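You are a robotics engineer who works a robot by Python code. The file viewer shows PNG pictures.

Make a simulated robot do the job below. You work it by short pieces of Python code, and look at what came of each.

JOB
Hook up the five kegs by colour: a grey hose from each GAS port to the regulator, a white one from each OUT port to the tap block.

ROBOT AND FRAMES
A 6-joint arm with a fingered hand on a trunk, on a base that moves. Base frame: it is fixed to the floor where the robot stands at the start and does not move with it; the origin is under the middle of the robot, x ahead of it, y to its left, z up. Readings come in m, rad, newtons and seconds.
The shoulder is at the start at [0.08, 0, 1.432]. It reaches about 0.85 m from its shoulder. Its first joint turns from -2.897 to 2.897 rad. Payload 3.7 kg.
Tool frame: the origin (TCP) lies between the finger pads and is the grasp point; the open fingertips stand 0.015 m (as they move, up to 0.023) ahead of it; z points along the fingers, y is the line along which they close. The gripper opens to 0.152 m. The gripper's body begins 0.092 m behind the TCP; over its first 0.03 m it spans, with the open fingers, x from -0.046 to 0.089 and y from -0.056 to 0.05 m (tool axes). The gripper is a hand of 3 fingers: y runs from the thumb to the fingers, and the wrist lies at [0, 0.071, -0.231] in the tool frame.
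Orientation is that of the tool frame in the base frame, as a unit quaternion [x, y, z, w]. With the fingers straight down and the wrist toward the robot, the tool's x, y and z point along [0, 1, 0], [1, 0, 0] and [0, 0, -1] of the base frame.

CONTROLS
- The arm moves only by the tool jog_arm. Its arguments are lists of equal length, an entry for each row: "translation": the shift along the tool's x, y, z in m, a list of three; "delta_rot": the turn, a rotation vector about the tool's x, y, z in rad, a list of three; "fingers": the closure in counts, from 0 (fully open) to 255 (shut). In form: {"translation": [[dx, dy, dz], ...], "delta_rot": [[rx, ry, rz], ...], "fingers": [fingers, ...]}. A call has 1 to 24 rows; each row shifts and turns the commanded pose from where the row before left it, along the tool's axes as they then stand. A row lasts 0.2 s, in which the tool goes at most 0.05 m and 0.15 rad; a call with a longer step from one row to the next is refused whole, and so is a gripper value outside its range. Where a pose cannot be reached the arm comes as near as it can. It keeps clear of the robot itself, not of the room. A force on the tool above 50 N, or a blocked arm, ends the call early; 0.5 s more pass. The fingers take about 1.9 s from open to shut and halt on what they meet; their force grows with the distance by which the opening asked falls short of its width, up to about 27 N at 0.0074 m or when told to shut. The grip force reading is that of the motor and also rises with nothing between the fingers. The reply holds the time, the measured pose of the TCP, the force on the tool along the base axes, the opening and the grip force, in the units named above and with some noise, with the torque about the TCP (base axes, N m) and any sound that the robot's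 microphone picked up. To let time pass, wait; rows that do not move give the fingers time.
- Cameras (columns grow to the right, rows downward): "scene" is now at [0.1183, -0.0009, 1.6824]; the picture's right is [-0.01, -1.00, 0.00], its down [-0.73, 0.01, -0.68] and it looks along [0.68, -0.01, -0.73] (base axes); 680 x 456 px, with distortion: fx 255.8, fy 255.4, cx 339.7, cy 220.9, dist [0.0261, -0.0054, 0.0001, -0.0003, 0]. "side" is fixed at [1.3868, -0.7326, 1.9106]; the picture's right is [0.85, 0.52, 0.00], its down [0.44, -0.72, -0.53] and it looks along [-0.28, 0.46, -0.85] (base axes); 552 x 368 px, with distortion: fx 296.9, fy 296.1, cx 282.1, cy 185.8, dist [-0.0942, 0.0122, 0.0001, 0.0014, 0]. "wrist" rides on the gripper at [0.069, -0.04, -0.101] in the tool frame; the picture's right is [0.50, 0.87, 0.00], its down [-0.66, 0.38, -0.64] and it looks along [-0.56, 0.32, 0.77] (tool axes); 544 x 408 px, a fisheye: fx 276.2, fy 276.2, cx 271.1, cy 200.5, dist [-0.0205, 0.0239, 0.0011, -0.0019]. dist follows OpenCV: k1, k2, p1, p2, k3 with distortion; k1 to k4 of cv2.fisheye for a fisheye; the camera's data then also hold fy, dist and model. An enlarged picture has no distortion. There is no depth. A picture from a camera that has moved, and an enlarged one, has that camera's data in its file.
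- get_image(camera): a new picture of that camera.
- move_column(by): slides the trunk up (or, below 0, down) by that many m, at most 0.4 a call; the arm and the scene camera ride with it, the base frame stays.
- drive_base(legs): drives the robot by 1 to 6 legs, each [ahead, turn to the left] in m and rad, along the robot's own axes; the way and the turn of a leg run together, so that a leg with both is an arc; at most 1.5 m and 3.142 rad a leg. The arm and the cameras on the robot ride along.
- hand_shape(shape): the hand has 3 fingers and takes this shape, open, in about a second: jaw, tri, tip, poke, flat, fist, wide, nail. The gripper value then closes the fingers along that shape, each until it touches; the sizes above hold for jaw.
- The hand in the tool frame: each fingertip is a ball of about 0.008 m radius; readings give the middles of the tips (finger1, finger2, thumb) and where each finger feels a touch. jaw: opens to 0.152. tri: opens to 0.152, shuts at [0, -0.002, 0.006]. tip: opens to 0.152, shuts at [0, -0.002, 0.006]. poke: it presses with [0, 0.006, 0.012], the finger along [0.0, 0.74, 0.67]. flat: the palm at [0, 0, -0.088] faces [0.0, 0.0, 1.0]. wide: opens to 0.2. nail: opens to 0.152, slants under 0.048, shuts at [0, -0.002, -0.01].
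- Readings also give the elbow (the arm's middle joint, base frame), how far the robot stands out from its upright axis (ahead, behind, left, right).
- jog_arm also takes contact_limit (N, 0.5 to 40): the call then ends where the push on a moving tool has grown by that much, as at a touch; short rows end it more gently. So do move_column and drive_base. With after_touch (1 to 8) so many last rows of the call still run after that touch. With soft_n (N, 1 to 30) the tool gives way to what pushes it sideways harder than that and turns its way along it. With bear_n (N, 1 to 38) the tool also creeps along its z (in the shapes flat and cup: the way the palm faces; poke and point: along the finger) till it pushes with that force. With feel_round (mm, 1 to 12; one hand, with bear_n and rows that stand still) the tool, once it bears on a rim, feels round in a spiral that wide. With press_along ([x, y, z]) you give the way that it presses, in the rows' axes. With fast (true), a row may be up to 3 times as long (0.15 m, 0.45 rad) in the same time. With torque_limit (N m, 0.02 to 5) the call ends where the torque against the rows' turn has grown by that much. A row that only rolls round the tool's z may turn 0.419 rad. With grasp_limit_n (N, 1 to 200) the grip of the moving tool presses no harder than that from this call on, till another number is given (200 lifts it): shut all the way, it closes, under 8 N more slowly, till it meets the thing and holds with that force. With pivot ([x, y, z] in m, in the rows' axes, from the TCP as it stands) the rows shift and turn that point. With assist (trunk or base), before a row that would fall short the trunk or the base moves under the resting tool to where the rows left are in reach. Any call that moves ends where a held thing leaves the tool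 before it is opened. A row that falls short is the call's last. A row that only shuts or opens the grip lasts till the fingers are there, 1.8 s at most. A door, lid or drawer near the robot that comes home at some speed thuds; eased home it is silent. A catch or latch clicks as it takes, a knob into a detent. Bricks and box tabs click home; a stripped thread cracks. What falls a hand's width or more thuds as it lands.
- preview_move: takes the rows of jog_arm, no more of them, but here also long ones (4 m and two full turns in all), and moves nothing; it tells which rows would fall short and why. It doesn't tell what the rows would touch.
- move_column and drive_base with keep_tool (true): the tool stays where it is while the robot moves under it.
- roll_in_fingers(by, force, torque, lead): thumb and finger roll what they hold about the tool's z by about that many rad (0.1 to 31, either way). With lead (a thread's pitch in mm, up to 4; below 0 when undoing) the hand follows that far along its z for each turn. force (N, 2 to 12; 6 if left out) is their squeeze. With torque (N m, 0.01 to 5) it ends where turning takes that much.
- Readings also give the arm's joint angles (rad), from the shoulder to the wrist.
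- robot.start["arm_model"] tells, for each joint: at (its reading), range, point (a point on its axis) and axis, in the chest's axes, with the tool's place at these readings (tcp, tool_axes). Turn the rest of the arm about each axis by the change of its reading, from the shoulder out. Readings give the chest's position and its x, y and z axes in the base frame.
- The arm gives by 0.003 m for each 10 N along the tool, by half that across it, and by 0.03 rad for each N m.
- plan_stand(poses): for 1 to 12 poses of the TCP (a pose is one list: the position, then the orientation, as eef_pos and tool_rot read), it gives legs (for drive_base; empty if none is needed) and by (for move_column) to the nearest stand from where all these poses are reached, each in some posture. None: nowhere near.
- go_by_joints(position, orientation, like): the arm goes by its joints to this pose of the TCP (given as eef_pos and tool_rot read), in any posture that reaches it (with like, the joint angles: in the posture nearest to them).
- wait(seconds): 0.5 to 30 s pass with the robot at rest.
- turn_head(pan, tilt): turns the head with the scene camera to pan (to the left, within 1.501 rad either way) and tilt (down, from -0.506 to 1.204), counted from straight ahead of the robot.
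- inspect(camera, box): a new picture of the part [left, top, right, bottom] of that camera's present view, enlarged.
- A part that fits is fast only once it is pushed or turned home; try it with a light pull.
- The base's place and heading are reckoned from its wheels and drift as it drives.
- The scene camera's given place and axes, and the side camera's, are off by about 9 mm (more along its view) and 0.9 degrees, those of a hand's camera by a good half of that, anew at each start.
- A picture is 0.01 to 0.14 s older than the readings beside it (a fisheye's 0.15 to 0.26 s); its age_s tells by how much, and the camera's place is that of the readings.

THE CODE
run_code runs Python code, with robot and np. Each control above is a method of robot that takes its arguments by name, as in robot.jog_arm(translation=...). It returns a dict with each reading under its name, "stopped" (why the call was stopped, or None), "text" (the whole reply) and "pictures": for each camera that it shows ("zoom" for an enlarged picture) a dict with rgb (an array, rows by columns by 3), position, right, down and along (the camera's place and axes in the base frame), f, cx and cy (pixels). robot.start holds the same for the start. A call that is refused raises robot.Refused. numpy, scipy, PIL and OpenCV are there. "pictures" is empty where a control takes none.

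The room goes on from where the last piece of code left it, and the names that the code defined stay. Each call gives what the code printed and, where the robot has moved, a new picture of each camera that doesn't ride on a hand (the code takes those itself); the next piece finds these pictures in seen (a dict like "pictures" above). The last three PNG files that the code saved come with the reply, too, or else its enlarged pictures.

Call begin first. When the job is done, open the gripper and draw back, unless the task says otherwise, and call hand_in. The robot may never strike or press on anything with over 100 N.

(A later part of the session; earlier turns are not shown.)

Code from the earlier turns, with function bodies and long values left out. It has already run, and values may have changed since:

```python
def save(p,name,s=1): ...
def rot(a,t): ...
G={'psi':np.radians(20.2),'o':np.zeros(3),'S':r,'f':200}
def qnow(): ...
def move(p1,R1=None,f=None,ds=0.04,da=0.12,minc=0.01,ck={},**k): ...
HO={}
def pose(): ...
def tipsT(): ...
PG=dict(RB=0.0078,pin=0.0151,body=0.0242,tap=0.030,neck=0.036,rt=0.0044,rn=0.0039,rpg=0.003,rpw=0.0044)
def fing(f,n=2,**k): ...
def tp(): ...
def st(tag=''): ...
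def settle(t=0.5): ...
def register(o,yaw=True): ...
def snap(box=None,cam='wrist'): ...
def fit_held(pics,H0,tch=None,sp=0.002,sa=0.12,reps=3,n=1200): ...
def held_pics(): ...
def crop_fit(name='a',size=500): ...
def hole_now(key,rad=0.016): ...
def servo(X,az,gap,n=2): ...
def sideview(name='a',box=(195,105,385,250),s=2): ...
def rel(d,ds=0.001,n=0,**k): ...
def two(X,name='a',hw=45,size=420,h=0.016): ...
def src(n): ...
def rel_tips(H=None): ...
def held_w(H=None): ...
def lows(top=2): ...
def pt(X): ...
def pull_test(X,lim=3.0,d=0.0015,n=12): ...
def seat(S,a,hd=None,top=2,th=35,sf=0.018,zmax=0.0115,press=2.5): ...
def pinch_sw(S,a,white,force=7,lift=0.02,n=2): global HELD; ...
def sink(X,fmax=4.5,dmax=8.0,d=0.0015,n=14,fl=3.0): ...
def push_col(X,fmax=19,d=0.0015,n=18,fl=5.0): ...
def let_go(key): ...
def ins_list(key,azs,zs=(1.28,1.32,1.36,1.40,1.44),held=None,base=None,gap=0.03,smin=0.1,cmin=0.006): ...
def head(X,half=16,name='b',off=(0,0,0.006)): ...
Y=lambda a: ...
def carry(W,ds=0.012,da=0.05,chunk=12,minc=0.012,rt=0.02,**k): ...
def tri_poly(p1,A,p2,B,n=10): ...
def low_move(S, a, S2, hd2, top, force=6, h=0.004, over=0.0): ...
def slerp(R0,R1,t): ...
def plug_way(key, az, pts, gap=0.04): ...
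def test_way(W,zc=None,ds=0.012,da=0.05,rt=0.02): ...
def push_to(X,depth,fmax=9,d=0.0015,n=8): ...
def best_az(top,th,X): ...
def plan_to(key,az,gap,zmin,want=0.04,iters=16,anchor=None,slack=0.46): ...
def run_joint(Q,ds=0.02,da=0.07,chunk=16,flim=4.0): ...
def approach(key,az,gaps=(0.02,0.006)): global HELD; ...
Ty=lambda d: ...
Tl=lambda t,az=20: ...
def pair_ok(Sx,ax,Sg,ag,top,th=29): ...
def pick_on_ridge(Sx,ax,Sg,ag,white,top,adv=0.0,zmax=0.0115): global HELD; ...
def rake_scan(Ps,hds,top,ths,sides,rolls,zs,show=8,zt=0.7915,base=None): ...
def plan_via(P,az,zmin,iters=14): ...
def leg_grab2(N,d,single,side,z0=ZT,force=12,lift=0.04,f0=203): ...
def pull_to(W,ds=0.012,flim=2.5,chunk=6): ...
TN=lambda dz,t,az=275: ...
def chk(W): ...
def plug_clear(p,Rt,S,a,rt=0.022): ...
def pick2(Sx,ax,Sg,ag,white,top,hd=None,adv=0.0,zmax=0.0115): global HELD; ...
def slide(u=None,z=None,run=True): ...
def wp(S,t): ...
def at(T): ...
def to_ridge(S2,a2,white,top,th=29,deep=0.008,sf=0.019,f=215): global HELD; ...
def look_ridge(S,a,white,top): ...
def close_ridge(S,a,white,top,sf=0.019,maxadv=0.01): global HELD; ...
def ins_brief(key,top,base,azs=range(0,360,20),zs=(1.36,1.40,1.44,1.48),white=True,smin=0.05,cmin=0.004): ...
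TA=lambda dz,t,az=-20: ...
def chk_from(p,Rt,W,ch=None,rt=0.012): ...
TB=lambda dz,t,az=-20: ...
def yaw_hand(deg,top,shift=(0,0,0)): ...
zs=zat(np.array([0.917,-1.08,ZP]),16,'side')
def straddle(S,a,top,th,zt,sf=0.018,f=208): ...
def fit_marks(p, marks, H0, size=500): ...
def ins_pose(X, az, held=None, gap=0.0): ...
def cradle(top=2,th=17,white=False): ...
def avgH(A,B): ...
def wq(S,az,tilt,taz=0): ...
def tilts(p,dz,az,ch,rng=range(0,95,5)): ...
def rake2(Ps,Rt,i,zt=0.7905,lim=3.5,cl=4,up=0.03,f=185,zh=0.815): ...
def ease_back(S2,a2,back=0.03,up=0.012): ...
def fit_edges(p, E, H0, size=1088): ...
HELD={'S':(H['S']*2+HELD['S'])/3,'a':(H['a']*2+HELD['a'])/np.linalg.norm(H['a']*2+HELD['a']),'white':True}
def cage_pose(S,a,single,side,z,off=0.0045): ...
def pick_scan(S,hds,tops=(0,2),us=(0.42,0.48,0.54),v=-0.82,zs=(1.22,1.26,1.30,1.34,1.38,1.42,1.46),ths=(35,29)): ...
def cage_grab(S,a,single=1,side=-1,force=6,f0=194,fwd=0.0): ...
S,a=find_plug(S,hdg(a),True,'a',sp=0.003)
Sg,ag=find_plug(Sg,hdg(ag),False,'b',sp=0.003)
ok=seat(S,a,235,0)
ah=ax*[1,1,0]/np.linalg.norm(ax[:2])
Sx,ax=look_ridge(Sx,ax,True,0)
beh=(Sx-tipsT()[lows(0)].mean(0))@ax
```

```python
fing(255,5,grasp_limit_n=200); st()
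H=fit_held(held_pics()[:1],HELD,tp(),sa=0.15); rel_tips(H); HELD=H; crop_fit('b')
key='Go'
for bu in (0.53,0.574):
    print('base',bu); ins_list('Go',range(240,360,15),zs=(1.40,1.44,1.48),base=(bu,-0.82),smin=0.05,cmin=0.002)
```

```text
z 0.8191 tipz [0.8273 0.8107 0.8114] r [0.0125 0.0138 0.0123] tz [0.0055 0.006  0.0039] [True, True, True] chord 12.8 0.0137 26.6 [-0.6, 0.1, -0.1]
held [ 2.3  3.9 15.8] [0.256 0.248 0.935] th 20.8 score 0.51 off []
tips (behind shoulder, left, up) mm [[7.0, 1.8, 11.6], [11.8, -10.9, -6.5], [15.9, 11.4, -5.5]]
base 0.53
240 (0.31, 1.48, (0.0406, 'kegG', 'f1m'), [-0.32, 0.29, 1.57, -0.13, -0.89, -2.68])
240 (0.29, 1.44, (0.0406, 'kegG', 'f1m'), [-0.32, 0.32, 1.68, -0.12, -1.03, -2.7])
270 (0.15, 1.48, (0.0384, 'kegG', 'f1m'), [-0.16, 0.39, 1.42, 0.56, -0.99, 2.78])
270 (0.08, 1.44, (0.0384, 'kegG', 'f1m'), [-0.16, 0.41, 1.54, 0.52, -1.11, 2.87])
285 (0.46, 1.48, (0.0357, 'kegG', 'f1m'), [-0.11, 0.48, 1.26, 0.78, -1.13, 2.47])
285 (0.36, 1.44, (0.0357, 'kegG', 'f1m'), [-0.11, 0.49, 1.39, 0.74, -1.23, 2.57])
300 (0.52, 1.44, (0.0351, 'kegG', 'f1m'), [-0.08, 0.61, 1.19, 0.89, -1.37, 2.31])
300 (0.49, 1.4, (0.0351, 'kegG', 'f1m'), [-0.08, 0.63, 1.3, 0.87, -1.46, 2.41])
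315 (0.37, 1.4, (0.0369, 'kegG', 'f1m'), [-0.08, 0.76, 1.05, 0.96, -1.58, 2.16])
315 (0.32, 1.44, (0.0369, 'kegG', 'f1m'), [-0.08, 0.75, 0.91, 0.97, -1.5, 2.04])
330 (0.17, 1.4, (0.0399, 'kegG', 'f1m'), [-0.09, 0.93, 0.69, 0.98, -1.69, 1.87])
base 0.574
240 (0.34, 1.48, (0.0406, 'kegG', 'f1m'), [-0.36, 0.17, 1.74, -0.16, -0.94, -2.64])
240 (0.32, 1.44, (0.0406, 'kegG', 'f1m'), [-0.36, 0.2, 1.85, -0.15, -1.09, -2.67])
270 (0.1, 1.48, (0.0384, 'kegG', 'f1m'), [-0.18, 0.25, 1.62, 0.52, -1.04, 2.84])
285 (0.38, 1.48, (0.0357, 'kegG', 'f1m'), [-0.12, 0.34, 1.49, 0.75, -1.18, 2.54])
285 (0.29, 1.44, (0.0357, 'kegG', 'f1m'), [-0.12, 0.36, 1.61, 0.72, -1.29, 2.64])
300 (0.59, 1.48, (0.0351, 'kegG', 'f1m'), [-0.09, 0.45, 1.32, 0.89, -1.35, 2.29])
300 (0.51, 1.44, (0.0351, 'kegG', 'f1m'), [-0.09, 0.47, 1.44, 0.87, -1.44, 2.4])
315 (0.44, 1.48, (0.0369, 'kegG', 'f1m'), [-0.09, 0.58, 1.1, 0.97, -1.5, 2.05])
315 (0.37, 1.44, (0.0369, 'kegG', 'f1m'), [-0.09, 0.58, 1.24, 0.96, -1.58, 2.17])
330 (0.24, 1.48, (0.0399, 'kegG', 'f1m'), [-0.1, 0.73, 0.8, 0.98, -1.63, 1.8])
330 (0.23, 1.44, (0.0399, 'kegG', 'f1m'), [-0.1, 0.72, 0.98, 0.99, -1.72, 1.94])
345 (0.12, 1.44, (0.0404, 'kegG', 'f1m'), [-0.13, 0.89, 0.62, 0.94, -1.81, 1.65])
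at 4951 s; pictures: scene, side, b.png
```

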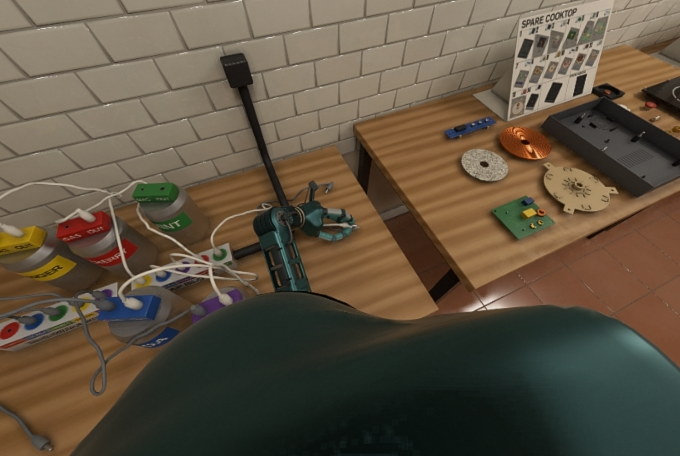

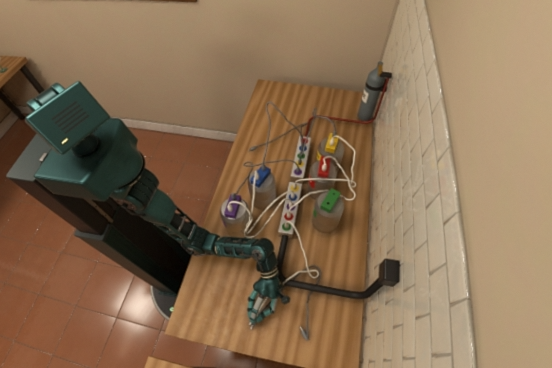

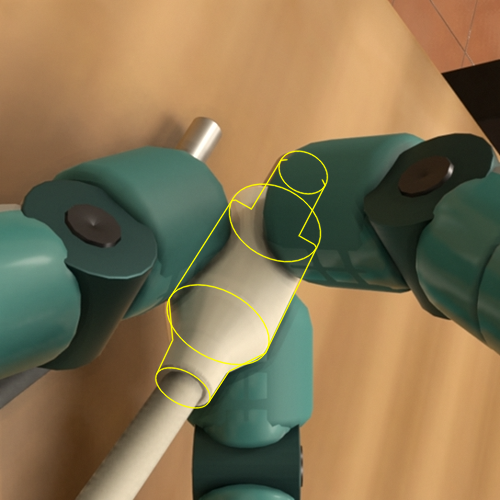

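```python
az=297
G['R0']=pose()[1]; G['R1']=ins_pose(HO[key],np.radians(az),gap=0.04)[1]; G['target']=key
S0,a0=held_w()
ok=carry([wp(S0+[0,0,0.04],0)])
slide(z=1.38)
ok=carry([wp((0.94,-1.03,0.93),0.3)])
slide(z=1.48,u=0.54)
ok=carry([wp((1.03,-1.02,1.0),0.55)])
sideview('a',(195,150,385,340),2)
```

```text
4 (0.023, 'kegP', 'elbow', 3) ([[0.09, 0.22, 1.86, -0.68, -1.51, 2.35], [0.09, 0.23, 1.88, -0.67, -1.54, 2.33]], 'q2min', np.float64(0.2))
carried z 0.8585 tipz [0.8667 0.8502 0.8508] r [0.0125 0.0134 0.0123] tz [0.0055 0.0053 0.0039] [True, True, True] chord 13.9 0.0136 26.9 [0.6, 1.0, -0.3]
slide (0.0231, 'kegP', 'elbow', 0) [ 0.09  0.18  1.34 -0.78 -1.09  2.73]
slid z 0.858 tipz [0.8662 0.8497 0.8506] r [0.0125 0.0134 0.0122] tz [0.0055 0.0053 0.0049] [True, True, True] chord 14.4 0.0134 26.6 [0.6, 0.7, -1.4]
[ 0.477 -0.821  0.005] [ 0.476 -0.822  1.379] [-0.0002  0.0005 -0.0005]
10 (0.0453, 'kegP', 'elbow', 0) ([[0.17, 0.18, 1.69, -0.36, -1.33, 2.35], [0.24, 0.25, 1.82, -0.12, -1.54, 2.23]], 'q2min', np.float64(0.17))
carried z 0.9414 tipz [0.9444 0.9344 0.9331] r [0.0125 0.0134 0.0122] tz [0.0055 0.0053 0.0049] [True, True, True] chord 13.6 0.0135 27.8 [-0.5, 0.1, -0.9]
slide (0.0875, 'plugPo', 'elbow', 0) [ 0.29  0.02  1.74 -0.1  -1.22  2.21]
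slid z 0.941 tipz [0.9445 0.934  0.9326] r [0.0119 0.0134 0.0122] tz [0.0044 0.0053 0.0049] [True, True, True] chord 14.5 0.0132 27.5 [-0.5, -0.6, 0.4]
[ 0.54  -0.824  0.011] [ 0.54  -0.822  1.479] [ 0.0005 -0.0006 -0.0005]
10 (0.1162, 'plugPo', 'elbow', 0) ([[0.39, 0.21, 1.73, 0.18, -1.48, 2.09], [0.44, 0.36, 1.65, 0.35, -1.61, 2.07]], 'q2min', np.float64(0.04))
carried z 1.0125 tipz [1.0115 1.0067 1.0053] r [0.0119 0.0134 0.0122] tz [0.0044 0.0053 0.0049] [True, True, True] chord 13.1 0.0133 27.3 [-0.6, 0.4, -0.1]
at 4968 s; pictures: scene, side, a.png
```

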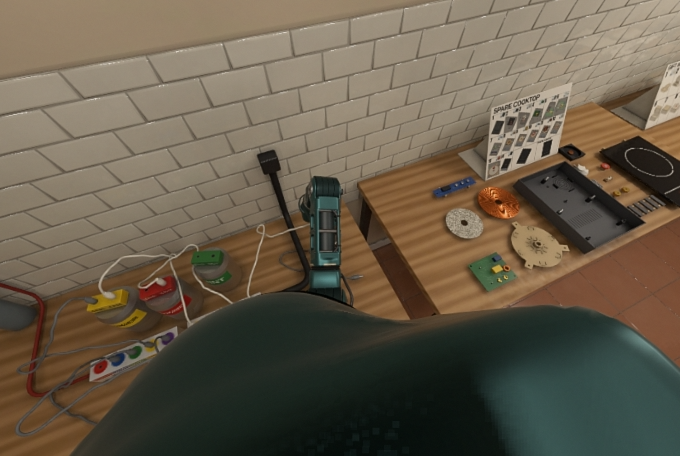

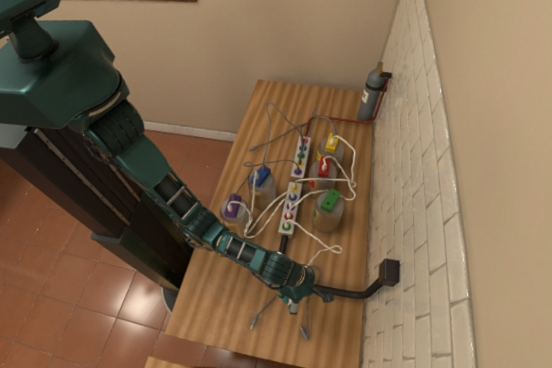

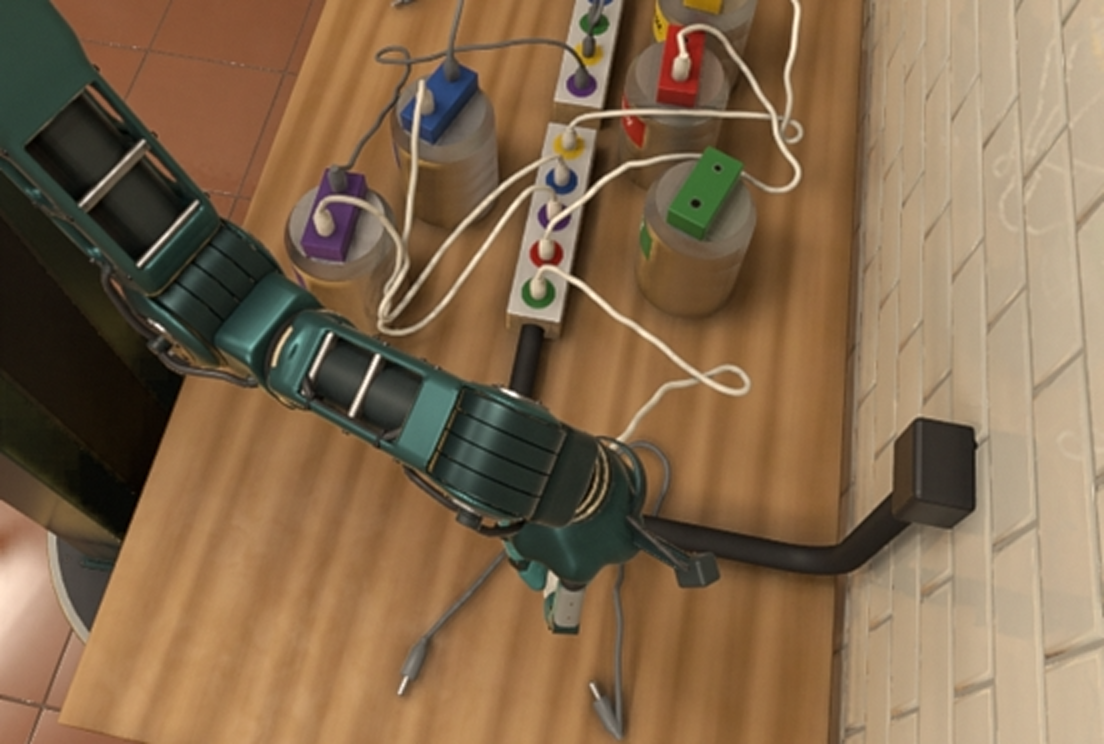

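```python
ok=carry([wp((1.12,-0.95,1.05),0.8)])
A=snap([230,160,380,330],'side')['rgb']
ok=carry([wp((1.15,-0.83,1.08),1.0)])
B=snap([230,160,380,330],'side')['rgb']
save(np.hstack([A,B]),'a',1.5)
save(snap([0,0,544,408]),'b')
```

```text
11 (0.0456, 'box', 'cam', 10) ([[0.42, 0.53, 1.46, 0.54, -1.67, 2.11], [0.41, 0.69, 1.23, 0.71, -1.67, 2.1]], 'q2min', np.float64(0.39))
carried z 1.0673 tipz [1.0616 1.0627 1.0628] r [0.0125 0.0134 0.0122] tz [0.0047 0.0053 0.0049] [True, True, True] chord 14.2 0.0137 27.2 [0.3, -0.1, -0.3]
11 (0.0339, 'back', 'cam', 10) ([[0.35, 0.73, 1.15, 0.85, -1.66, 2.15], [0.29, 0.79, 1.04, 0.98, -1.63, 2.15]], 'q2min', np.float64(0.69))
carried z 1.0968 tipz [1.0882 1.0931 1.0964] r [0.0125 0.0134 0.0127] tz [0.0047 0.0053 0.0037] [True, True, True] chord 12.9 0.014 26.9 [-1.2, 0.7, -0.1]
at 4979 s; pictures: scene, side, a.png, b.png
```

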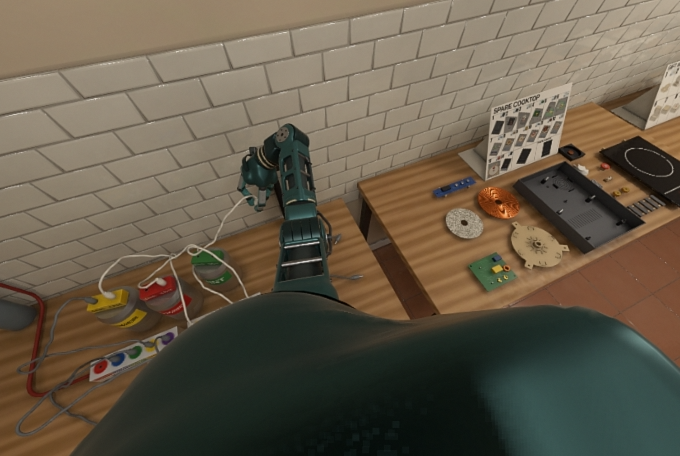

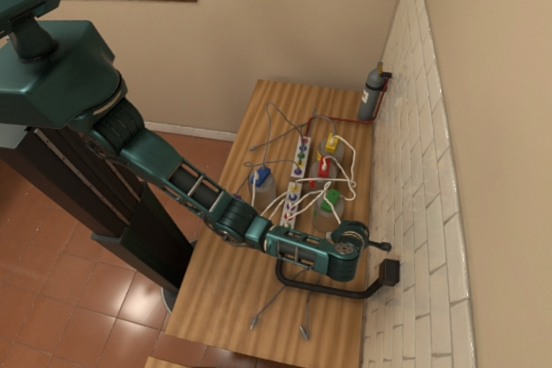

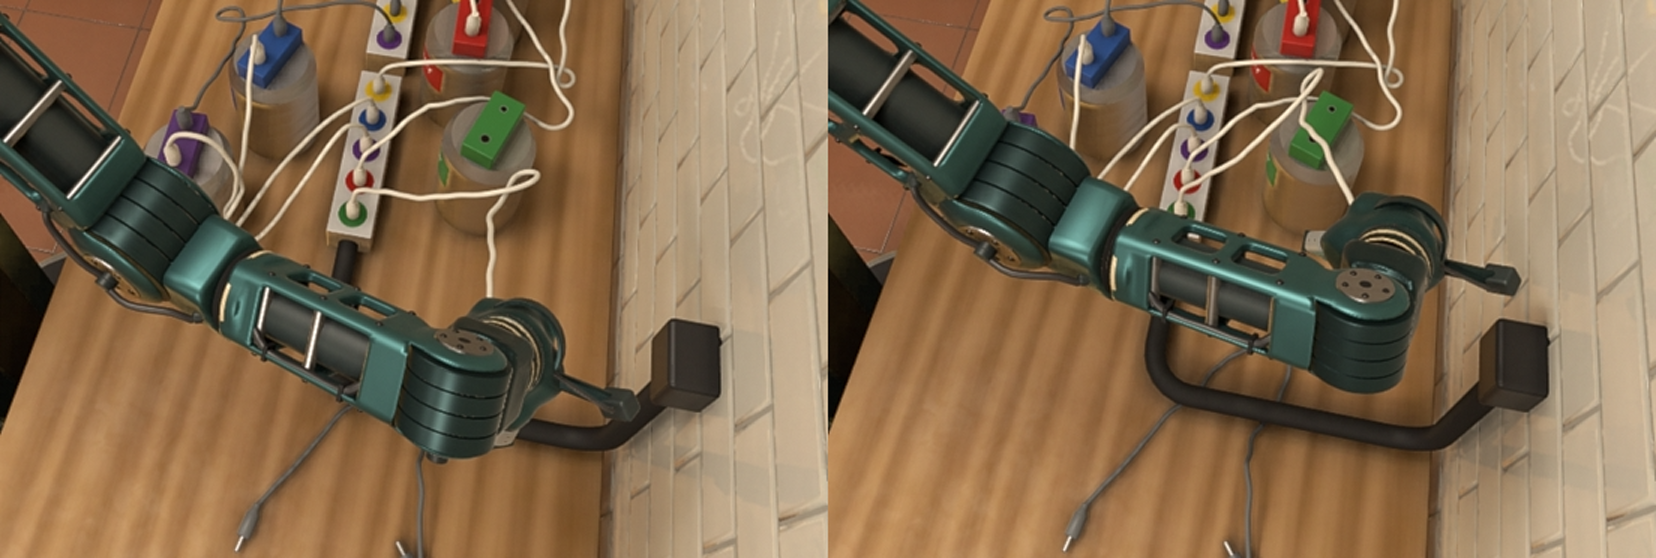

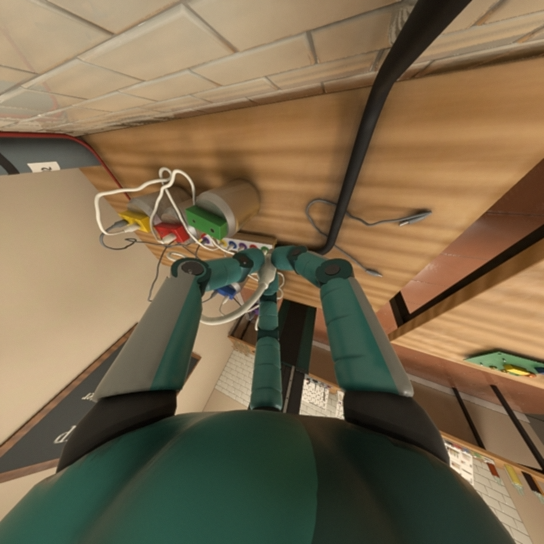

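```python
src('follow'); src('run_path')
ins_list('Go',range(160,260,15),zs=(1.44,1.48),smin=0.05,cmin=0.002)
import inspect
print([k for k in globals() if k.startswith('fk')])
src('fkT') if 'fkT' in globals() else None
print(robot.start['arm_model'])
```

```text
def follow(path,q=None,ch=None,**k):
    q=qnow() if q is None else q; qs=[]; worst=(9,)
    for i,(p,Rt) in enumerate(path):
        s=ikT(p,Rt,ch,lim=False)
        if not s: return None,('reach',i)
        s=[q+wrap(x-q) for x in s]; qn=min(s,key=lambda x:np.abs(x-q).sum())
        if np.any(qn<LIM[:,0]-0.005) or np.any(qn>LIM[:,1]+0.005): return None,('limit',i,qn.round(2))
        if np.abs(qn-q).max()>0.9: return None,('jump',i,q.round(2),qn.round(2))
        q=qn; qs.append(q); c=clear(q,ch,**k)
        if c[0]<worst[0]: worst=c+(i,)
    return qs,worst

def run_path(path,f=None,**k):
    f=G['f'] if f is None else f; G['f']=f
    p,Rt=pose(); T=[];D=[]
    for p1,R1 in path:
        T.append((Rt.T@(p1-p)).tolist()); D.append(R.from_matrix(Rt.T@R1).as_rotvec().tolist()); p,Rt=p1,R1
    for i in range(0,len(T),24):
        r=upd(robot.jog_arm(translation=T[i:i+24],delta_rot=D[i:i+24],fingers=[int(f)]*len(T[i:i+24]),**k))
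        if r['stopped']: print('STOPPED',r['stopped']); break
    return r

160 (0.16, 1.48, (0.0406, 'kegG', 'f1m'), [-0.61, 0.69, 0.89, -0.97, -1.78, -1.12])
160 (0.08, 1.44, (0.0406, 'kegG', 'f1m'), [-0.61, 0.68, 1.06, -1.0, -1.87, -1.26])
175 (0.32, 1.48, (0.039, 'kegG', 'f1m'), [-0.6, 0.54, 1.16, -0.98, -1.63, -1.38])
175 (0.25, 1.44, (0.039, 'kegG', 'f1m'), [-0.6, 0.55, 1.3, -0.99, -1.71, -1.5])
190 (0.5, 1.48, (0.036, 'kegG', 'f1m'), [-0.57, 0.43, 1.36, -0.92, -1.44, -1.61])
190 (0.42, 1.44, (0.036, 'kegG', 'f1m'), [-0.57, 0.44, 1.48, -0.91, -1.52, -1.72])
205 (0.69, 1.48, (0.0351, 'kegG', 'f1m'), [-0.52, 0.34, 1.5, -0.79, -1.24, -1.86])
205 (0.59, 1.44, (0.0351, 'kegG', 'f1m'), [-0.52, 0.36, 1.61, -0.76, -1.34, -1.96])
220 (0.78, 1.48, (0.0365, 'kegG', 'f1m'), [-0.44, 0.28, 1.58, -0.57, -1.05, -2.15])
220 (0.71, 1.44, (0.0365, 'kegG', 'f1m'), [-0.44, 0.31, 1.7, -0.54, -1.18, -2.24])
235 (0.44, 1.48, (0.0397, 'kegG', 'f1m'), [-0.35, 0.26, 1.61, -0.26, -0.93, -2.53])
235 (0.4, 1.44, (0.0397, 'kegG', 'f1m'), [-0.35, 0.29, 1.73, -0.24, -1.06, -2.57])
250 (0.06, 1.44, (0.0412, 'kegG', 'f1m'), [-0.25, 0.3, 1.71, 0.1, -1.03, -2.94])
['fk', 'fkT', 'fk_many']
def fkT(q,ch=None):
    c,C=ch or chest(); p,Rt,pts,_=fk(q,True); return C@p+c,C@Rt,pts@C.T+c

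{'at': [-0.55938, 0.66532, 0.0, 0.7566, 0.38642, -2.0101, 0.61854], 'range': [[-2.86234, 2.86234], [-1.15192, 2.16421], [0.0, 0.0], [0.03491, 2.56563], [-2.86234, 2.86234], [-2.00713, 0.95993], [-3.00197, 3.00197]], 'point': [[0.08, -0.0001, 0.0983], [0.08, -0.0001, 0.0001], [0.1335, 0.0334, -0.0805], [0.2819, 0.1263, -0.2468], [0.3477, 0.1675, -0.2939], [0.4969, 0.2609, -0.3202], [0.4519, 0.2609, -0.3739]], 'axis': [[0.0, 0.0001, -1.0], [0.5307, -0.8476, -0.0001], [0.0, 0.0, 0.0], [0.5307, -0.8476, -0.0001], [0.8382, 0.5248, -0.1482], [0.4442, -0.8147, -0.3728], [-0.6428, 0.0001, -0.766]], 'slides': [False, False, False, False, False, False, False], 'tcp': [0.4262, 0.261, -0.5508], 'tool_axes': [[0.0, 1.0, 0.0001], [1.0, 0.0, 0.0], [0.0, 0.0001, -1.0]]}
at 4979 s; pictures: none, as the robot has not moved
```

```python
X=HO[key]; az=303
G['R0']=pose()[1]; G['R1']=ins_pose(X,np.radians(az),gap=0.04)[1]
ok=carry([wp((1.13,-0.73,1.07),0.7),ins_pose(X,np.radians(az),gap=0.035)],minc=0.004)
X2=hole_now(key); X3=None
save(G['hz'],'c')
z=snap([215,125,315,225]); save(z,'b',2)
sideview('a',(230,130,385,290),2)
```

```text
18 (0.0351, 'back', 'cam', 0) ([[0.09, 0.66, 1.22, 0.94, -1.56, 2.27], [-0.07, 0.6, 1.2, 0.91, -1.41, 2.27]], 'q2min', np.float64(0.6))
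carried z 1.0414 tipz [1.0328 1.0377 1.0386] r [0.0125 0.0134 0.0126] tz [0.0047 0.0053 0.0062] [True, True, True] chord 12.7 0.014 26.8 [0.3, -0.2, -0.8]
hole Go [ 4.4 -4.6] r 5.13
at 4988 s; pictures: scene, side, c.png, b.png, a.png
```

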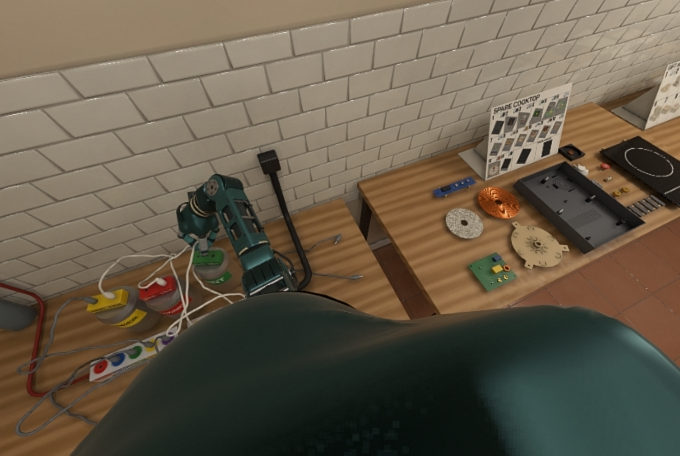

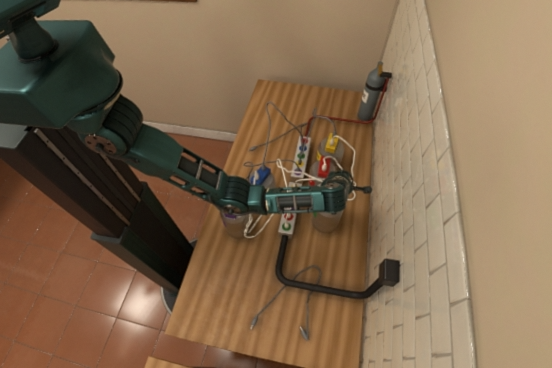

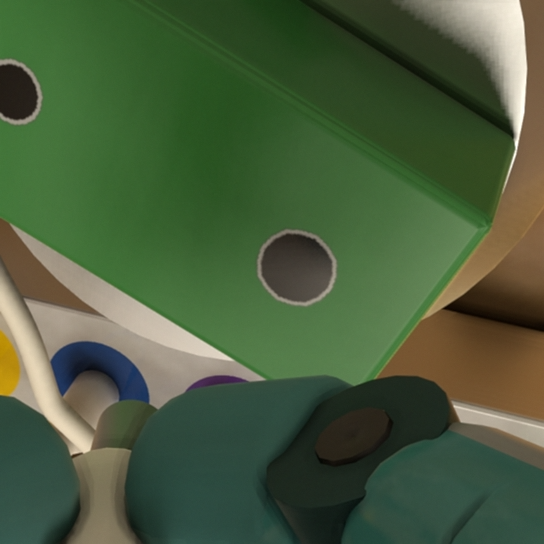

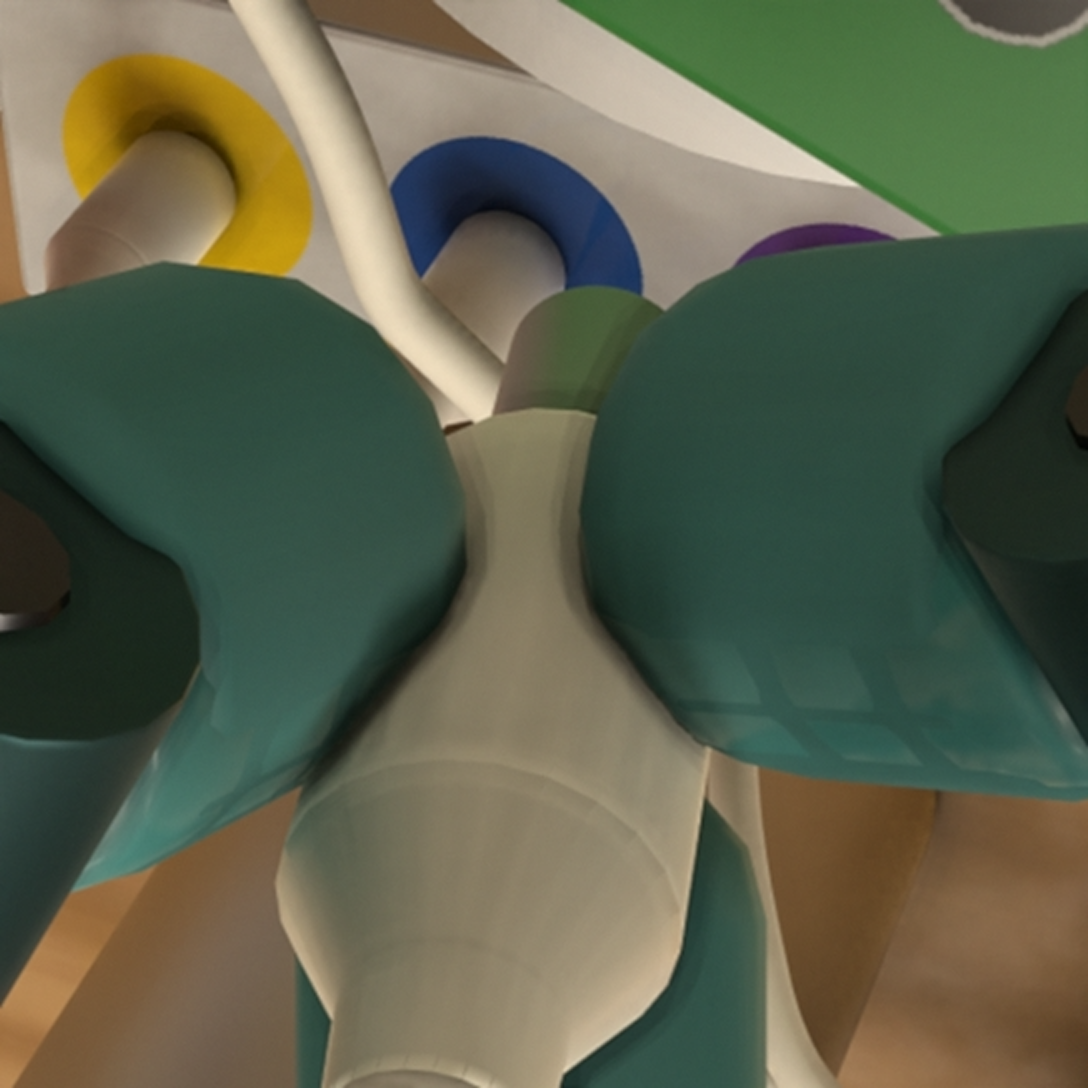

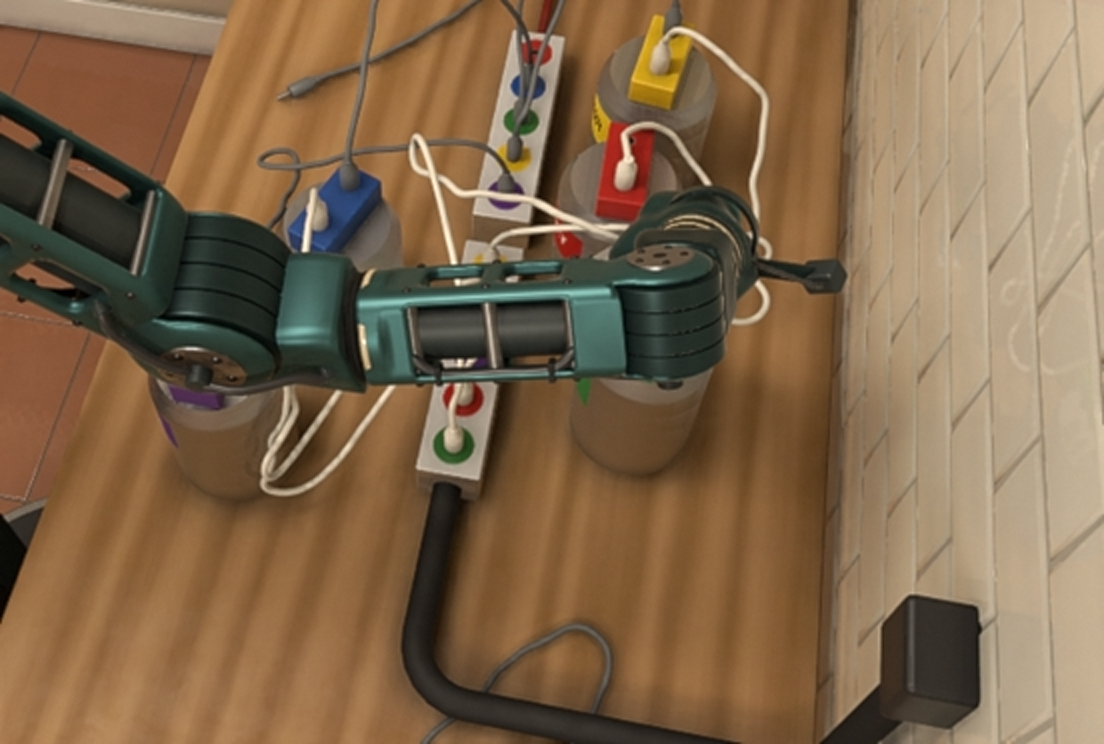

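```python
H1=fit_held(held_pics()[:1],HELD,tp(),sa=0.15); crop_fit('b')
H2=fit_edges(z,[(PG['pin'],PG['rpw'],287,510,None),(0,PG['RB'],408,None,None),(-PG['body'],PG['RB'],761,277,688),(-PG['neck'],PG['rn'],1057,320,None)],H1)
rel_tips(H2)
print(HO['Go'],HO['Gg'])
```

```text
held [ 1.3  1.  14.9] [0.145 0.067 0.987] th 9.2 score 0.469 off []
[ 0.5  1.5 15.5] [0.072 0.088 0.993] th 6.6 [ 1.3  0.1 -1.6 -0.9  0.7 -1.3  1.2  0.4 -0.5 -0.1  0.1 -0.1  0.1  0.1
 -0.1 -0.2]
tips (behind shoulder, left, up) mm [[9.6, 1.5, 12.4], [10.5, -11.1, -6.6], [10.5, 11.7, -6.2]]
[ 1.10946374 -0.64142894  0.97480565] [ 1.12698807 -0.59931029  0.97480674]
at 4988 s; pictures: b.png
```

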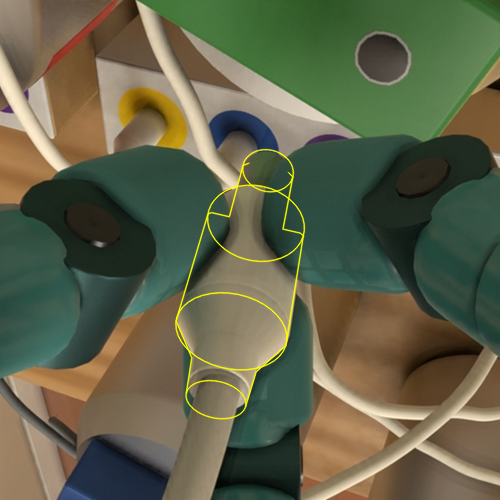

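```python
def mixH(A,B,w=0.5):
    a=A['a']*(1-w)+B['a']*w; return {'S':A['S']*(1-w)+B['S']*w,'a':a/np.linalg.norm(a),'white':A['white']}
HELD=mixH(H1,H2,0.65); register({key:X2})
servo(X,az,0.014)
X2=hole_now(key); 
if X2 is not None and np.abs(X2-X)[:2].max()<0.003: register({key:X2})
z2=snap([215,125,315,225]); save(z2,'b',2)
servo(X,az,0.003); st(); print(pt(X)); two(X,'a')
```

```text
registered 1 shift [ 4.4 -4.6] yaw 0.0 res 0.0
hole Go [-1.  -0.2] r 5.06
registered 1 shift [-1.  -0.2] yaw 0.0 res 0.0
 z 1.0089 tipz [1.0027 1.0043 1.0037] r [0.0125 0.0134 0.0126] tz [0.0047 0.0053 0.0062] [True, True, True] chord 13.4 0.0139 26.9 [-0.3, 0.5, -0.6]
[ 0.5 -0.6  3.7]
at 4993 s; pictures: scene, side, b.png, a.png
```

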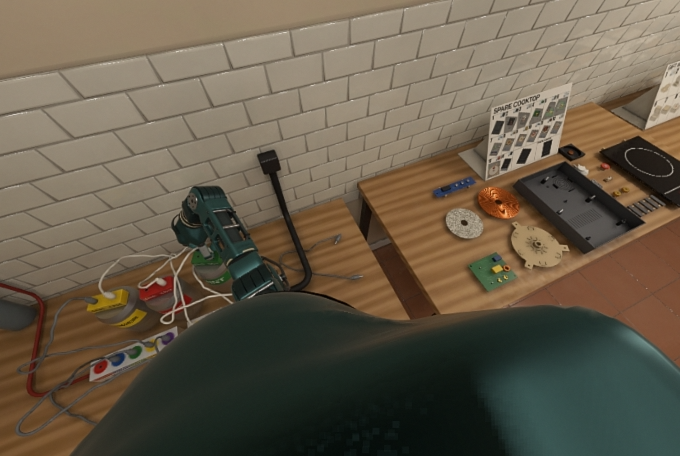

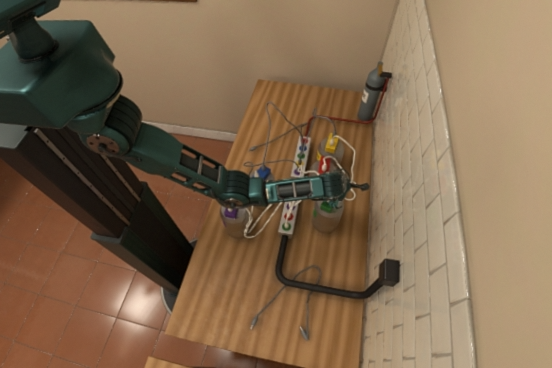

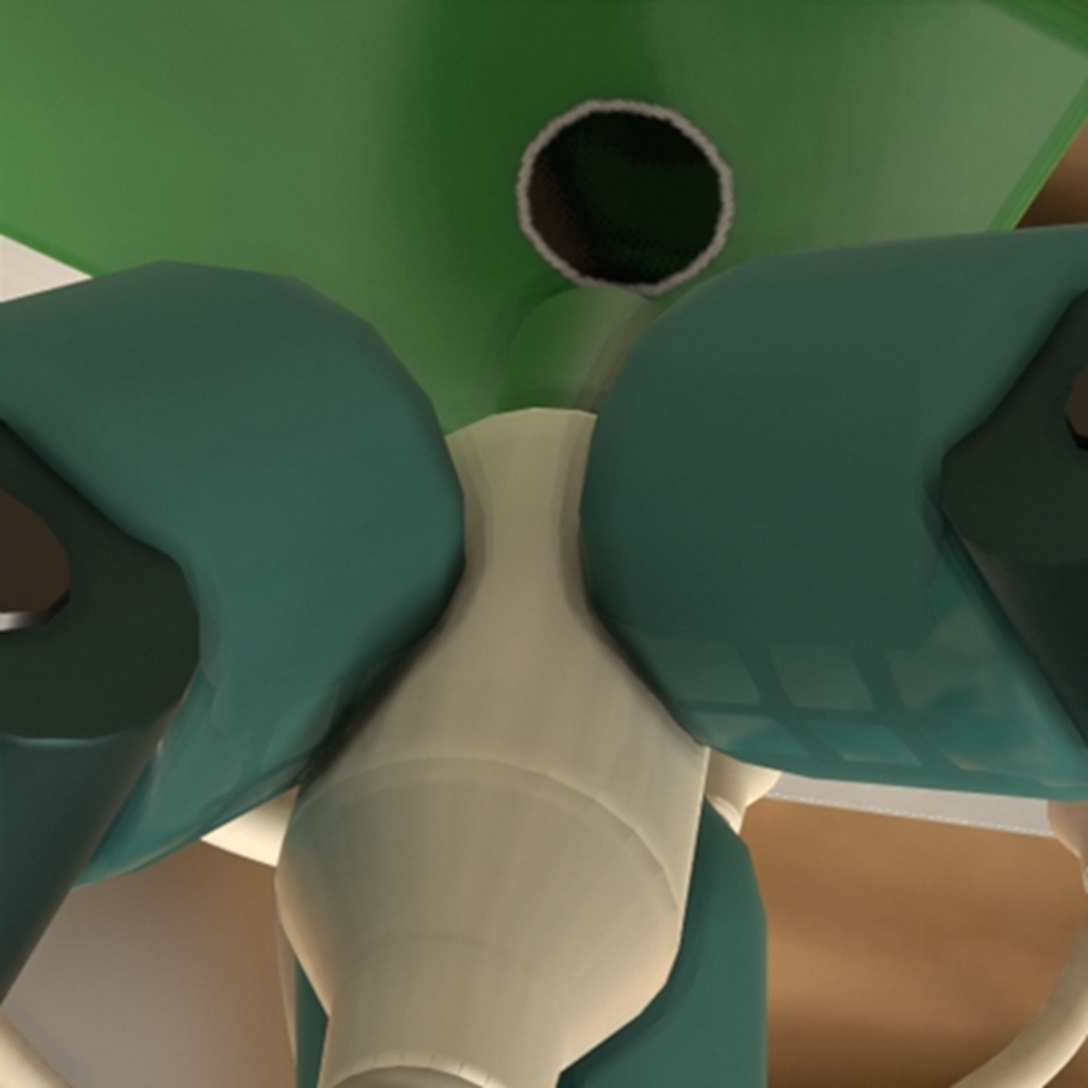

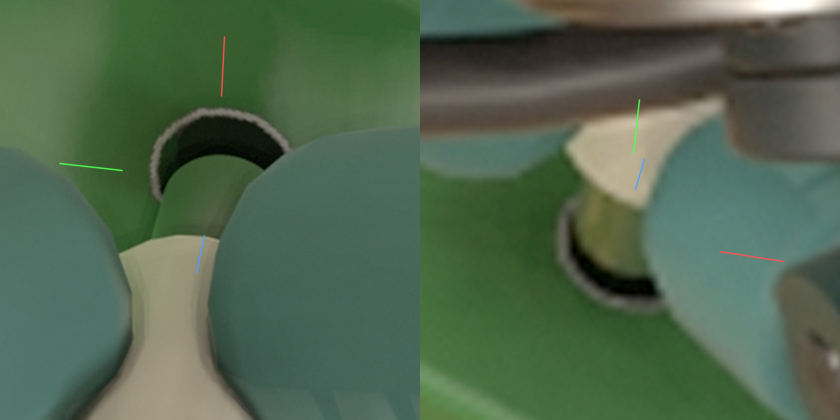

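```python
zz,F=sink(X,fl=2.5); two(X,'a')
sn=False
if zz<-5:
    sn=push_col(X,fmax=17,fl=3.5); st(); two(X,'b')
```

```text
[(2.2, -0.5, 0.3), (0.4, -0.1, 0.3), (-2.1, -0.4, 0.8), (-3.3, 0.1, 0.3), (-4.5, 1.2, 0.3), (-5.4, 3.1, 0.6), (-5.1, 3.3, 0.3), (-7.9, 2.9, 1.3), (-9.3, 3.3, 0.5)]
['heard: snap']
[(-9.0, 4.2, 0.1), (-10.7, 5.5, 0.6), (-10.6, 7.0, 0.5), (-11.0, 8.7, 0.2), (-11.4, 10.5, 0.5), (-11.9, 11.4, 1.0), (-16.0, 9.5, 0.7, 'SNAP'), (-16.2, 10.9, 0.7), (-16.5, 12.2, 0.8)]
 z 0.9888 tipz [0.9836 0.9841 0.9852] r [0.012  0.0134 0.0119] tz [0.0037 0.0053 0.0046] [True, True, True] chord 13.0 0.0148 27.4 [0.4, -0.7, 11.7]
at 5018 s; pictures: scene, side, a.png, b.png
```

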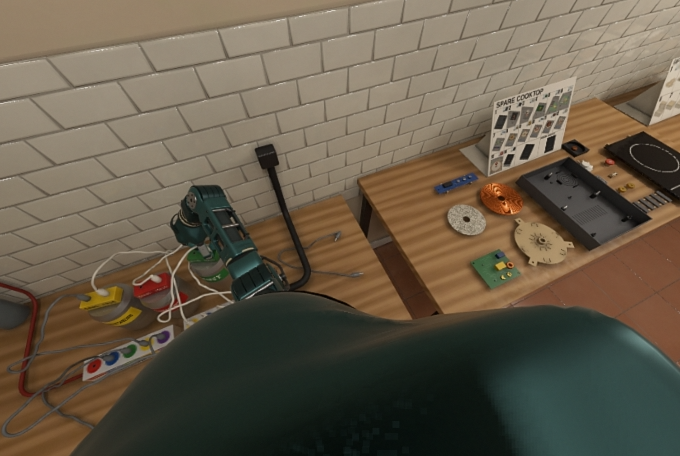

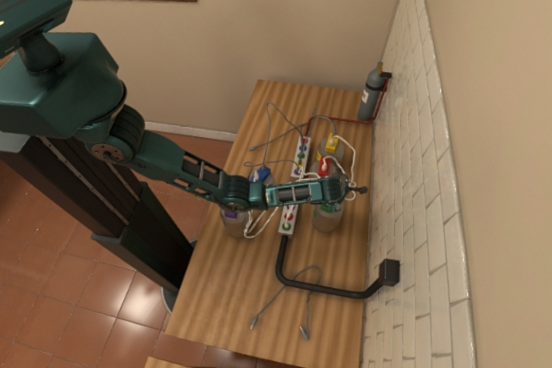

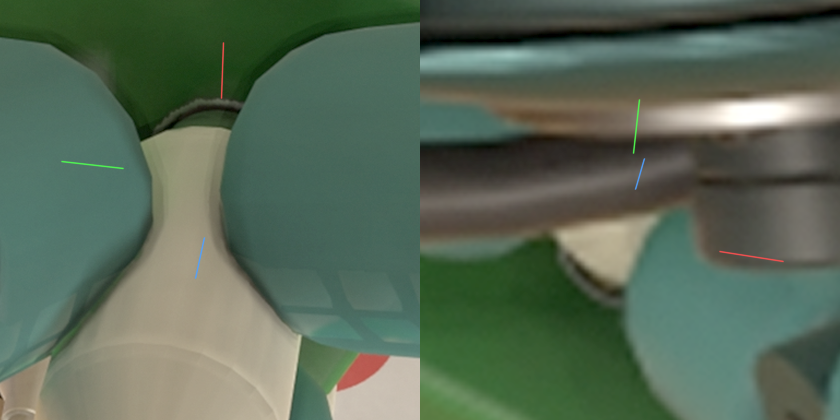

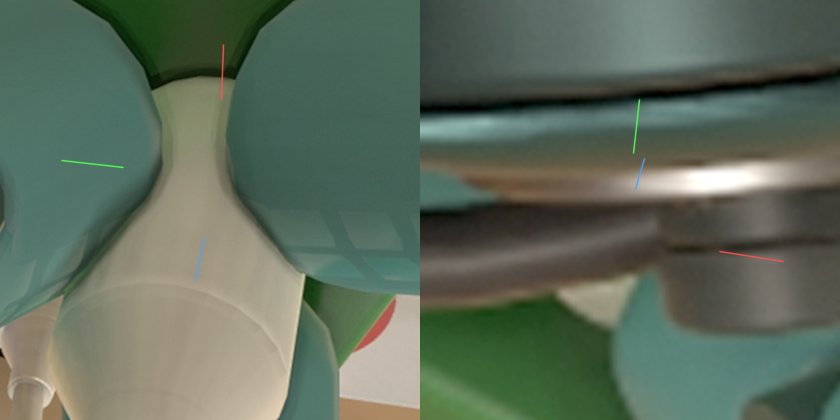

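```python
pull_test(X,lim=1.2)
let_go(key)
r=rel([0,0,0.05],0.008,contact_limit=3); st()
save(snap([0,0,544,408]),'c')
p0,R0=pose(); move(p0+[-0.02,-0.12,0.03],R0,ds=0.012,contact_limit=3); settle()
sideview('a',(200,130,385,270),2)
```

```text
pull [(-16.2, 10.8), (-16.3, 9.3), (-16.0, 6.0), (-15.9, 4.3), (-15.9, 0.7), (-14.7, -1.6)]
214 z 0.9942 tipz [0.9866 0.9903 0.9896] r [0.0203 0.0198 0.0201] tz [0.005  0.005  0.0061] [False, False, False] chord None 0.0255 0.1 [-0.4, 0.4, 0.7]
off z 1.0312 tipz [1.0215 1.0267 1.0273] r [0.0252 0.0241 0.0252] tz [0.0065 0.0057 0.0057] [False, False, False] chord None 0.0334 0.1 [0.4, -0.7, -0.6]
 z 1.0802 tipz [1.0705 1.0758 1.0763] r [0.0252 0.0241 0.0252] tz [0.0065 0.0057 0.0057] [False, False, False] chord None 0.0334 0.2 [0.2, -0.5, 0.5]
at 5041 s; pictures: scene, side, c.png, a.png
```

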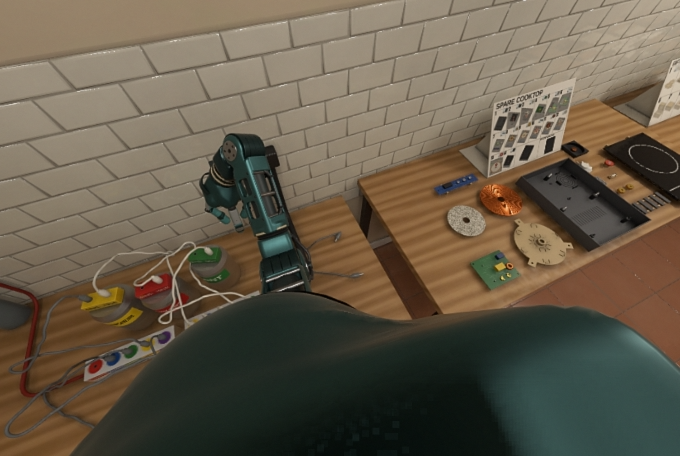

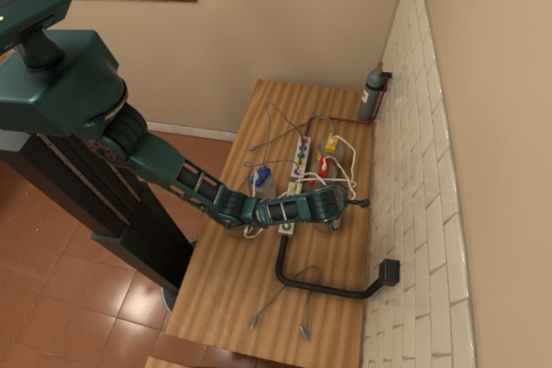

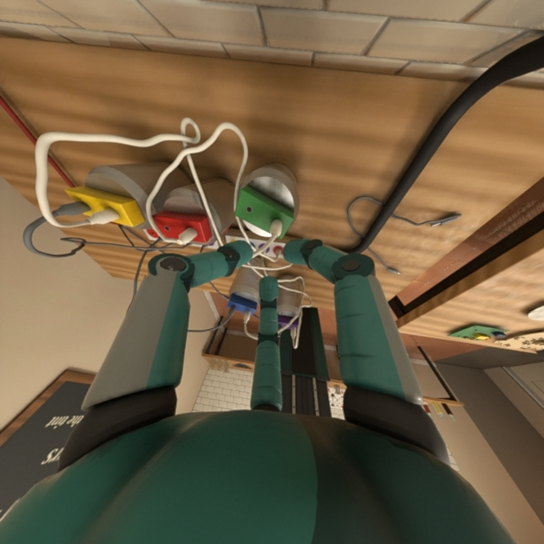

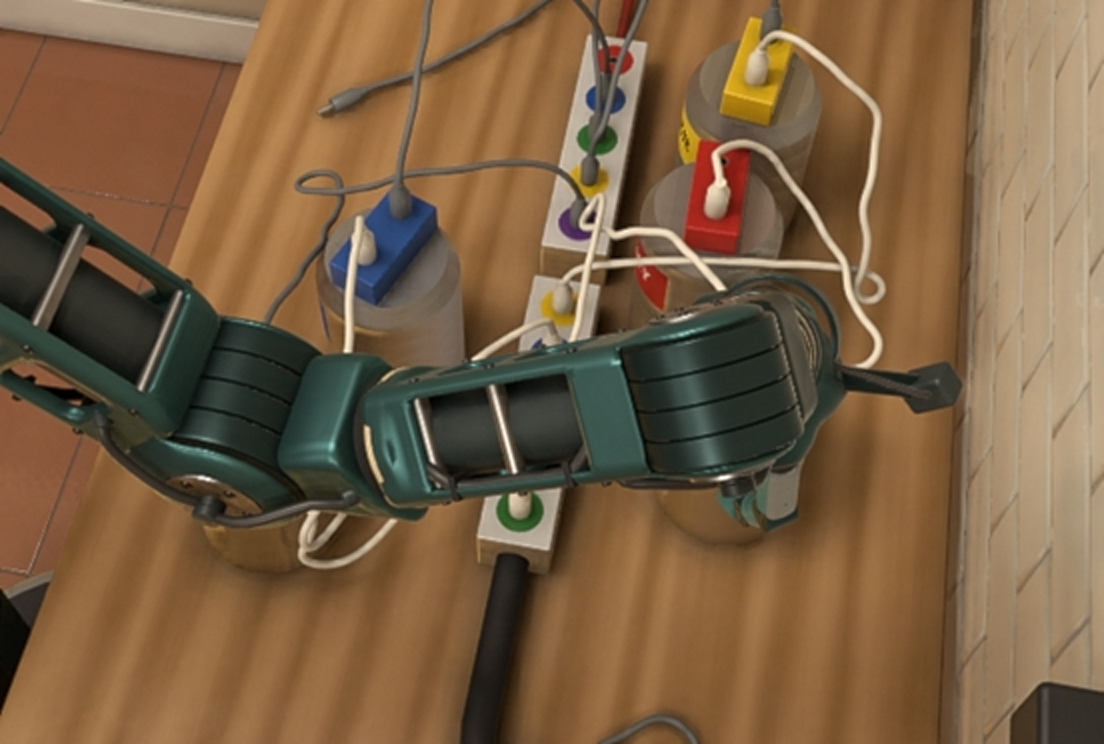

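```python
p0,R0=pose(); move([1.02,-0.98,1.10],R0,ds=0.025); settle()
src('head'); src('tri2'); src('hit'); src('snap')
zs=snap([270,150,370,250],'side'); save(zs,'a',1.8)
zh=head(np.array([1.06,-0.56,0.96]),45,'b')
print(zs['rgb'].shape)
```

```text
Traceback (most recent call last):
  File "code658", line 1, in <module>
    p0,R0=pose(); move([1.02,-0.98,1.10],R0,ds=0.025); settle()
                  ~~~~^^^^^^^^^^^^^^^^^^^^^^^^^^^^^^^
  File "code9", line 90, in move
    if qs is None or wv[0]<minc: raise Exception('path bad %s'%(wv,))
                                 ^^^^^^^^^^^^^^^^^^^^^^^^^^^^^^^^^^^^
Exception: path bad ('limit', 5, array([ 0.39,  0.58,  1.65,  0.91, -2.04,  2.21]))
at 5041 s; pictures: none, as the robot has not moved
```

```python
p0,R0=pose(); R1=rot(np.array([0,1.,0]),np.radians(-20))@R0
move([1.06,-0.98,1.08],R1,ds=0.025); settle(); print(qnow().round(2))
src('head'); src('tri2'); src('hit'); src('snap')
zs=snap([270,150,370,250],'side'); save(zs,'a',1.8)
zh=head(np.array([1.06,-0.56,0.96]),45,'b')
print(zs['rgb'].shape)
```

```text
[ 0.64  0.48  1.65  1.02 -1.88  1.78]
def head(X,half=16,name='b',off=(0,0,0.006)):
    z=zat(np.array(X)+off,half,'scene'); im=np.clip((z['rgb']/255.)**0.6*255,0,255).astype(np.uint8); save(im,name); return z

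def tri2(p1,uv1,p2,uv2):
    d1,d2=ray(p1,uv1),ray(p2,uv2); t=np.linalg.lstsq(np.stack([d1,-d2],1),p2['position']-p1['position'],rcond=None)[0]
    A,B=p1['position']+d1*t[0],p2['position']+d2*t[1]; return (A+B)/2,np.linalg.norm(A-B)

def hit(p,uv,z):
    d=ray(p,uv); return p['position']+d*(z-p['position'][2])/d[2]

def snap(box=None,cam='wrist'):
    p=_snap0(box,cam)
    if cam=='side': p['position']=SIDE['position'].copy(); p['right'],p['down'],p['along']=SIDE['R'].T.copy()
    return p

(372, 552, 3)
at 5044 s; pictures: scene, side, a.png, b.png
```

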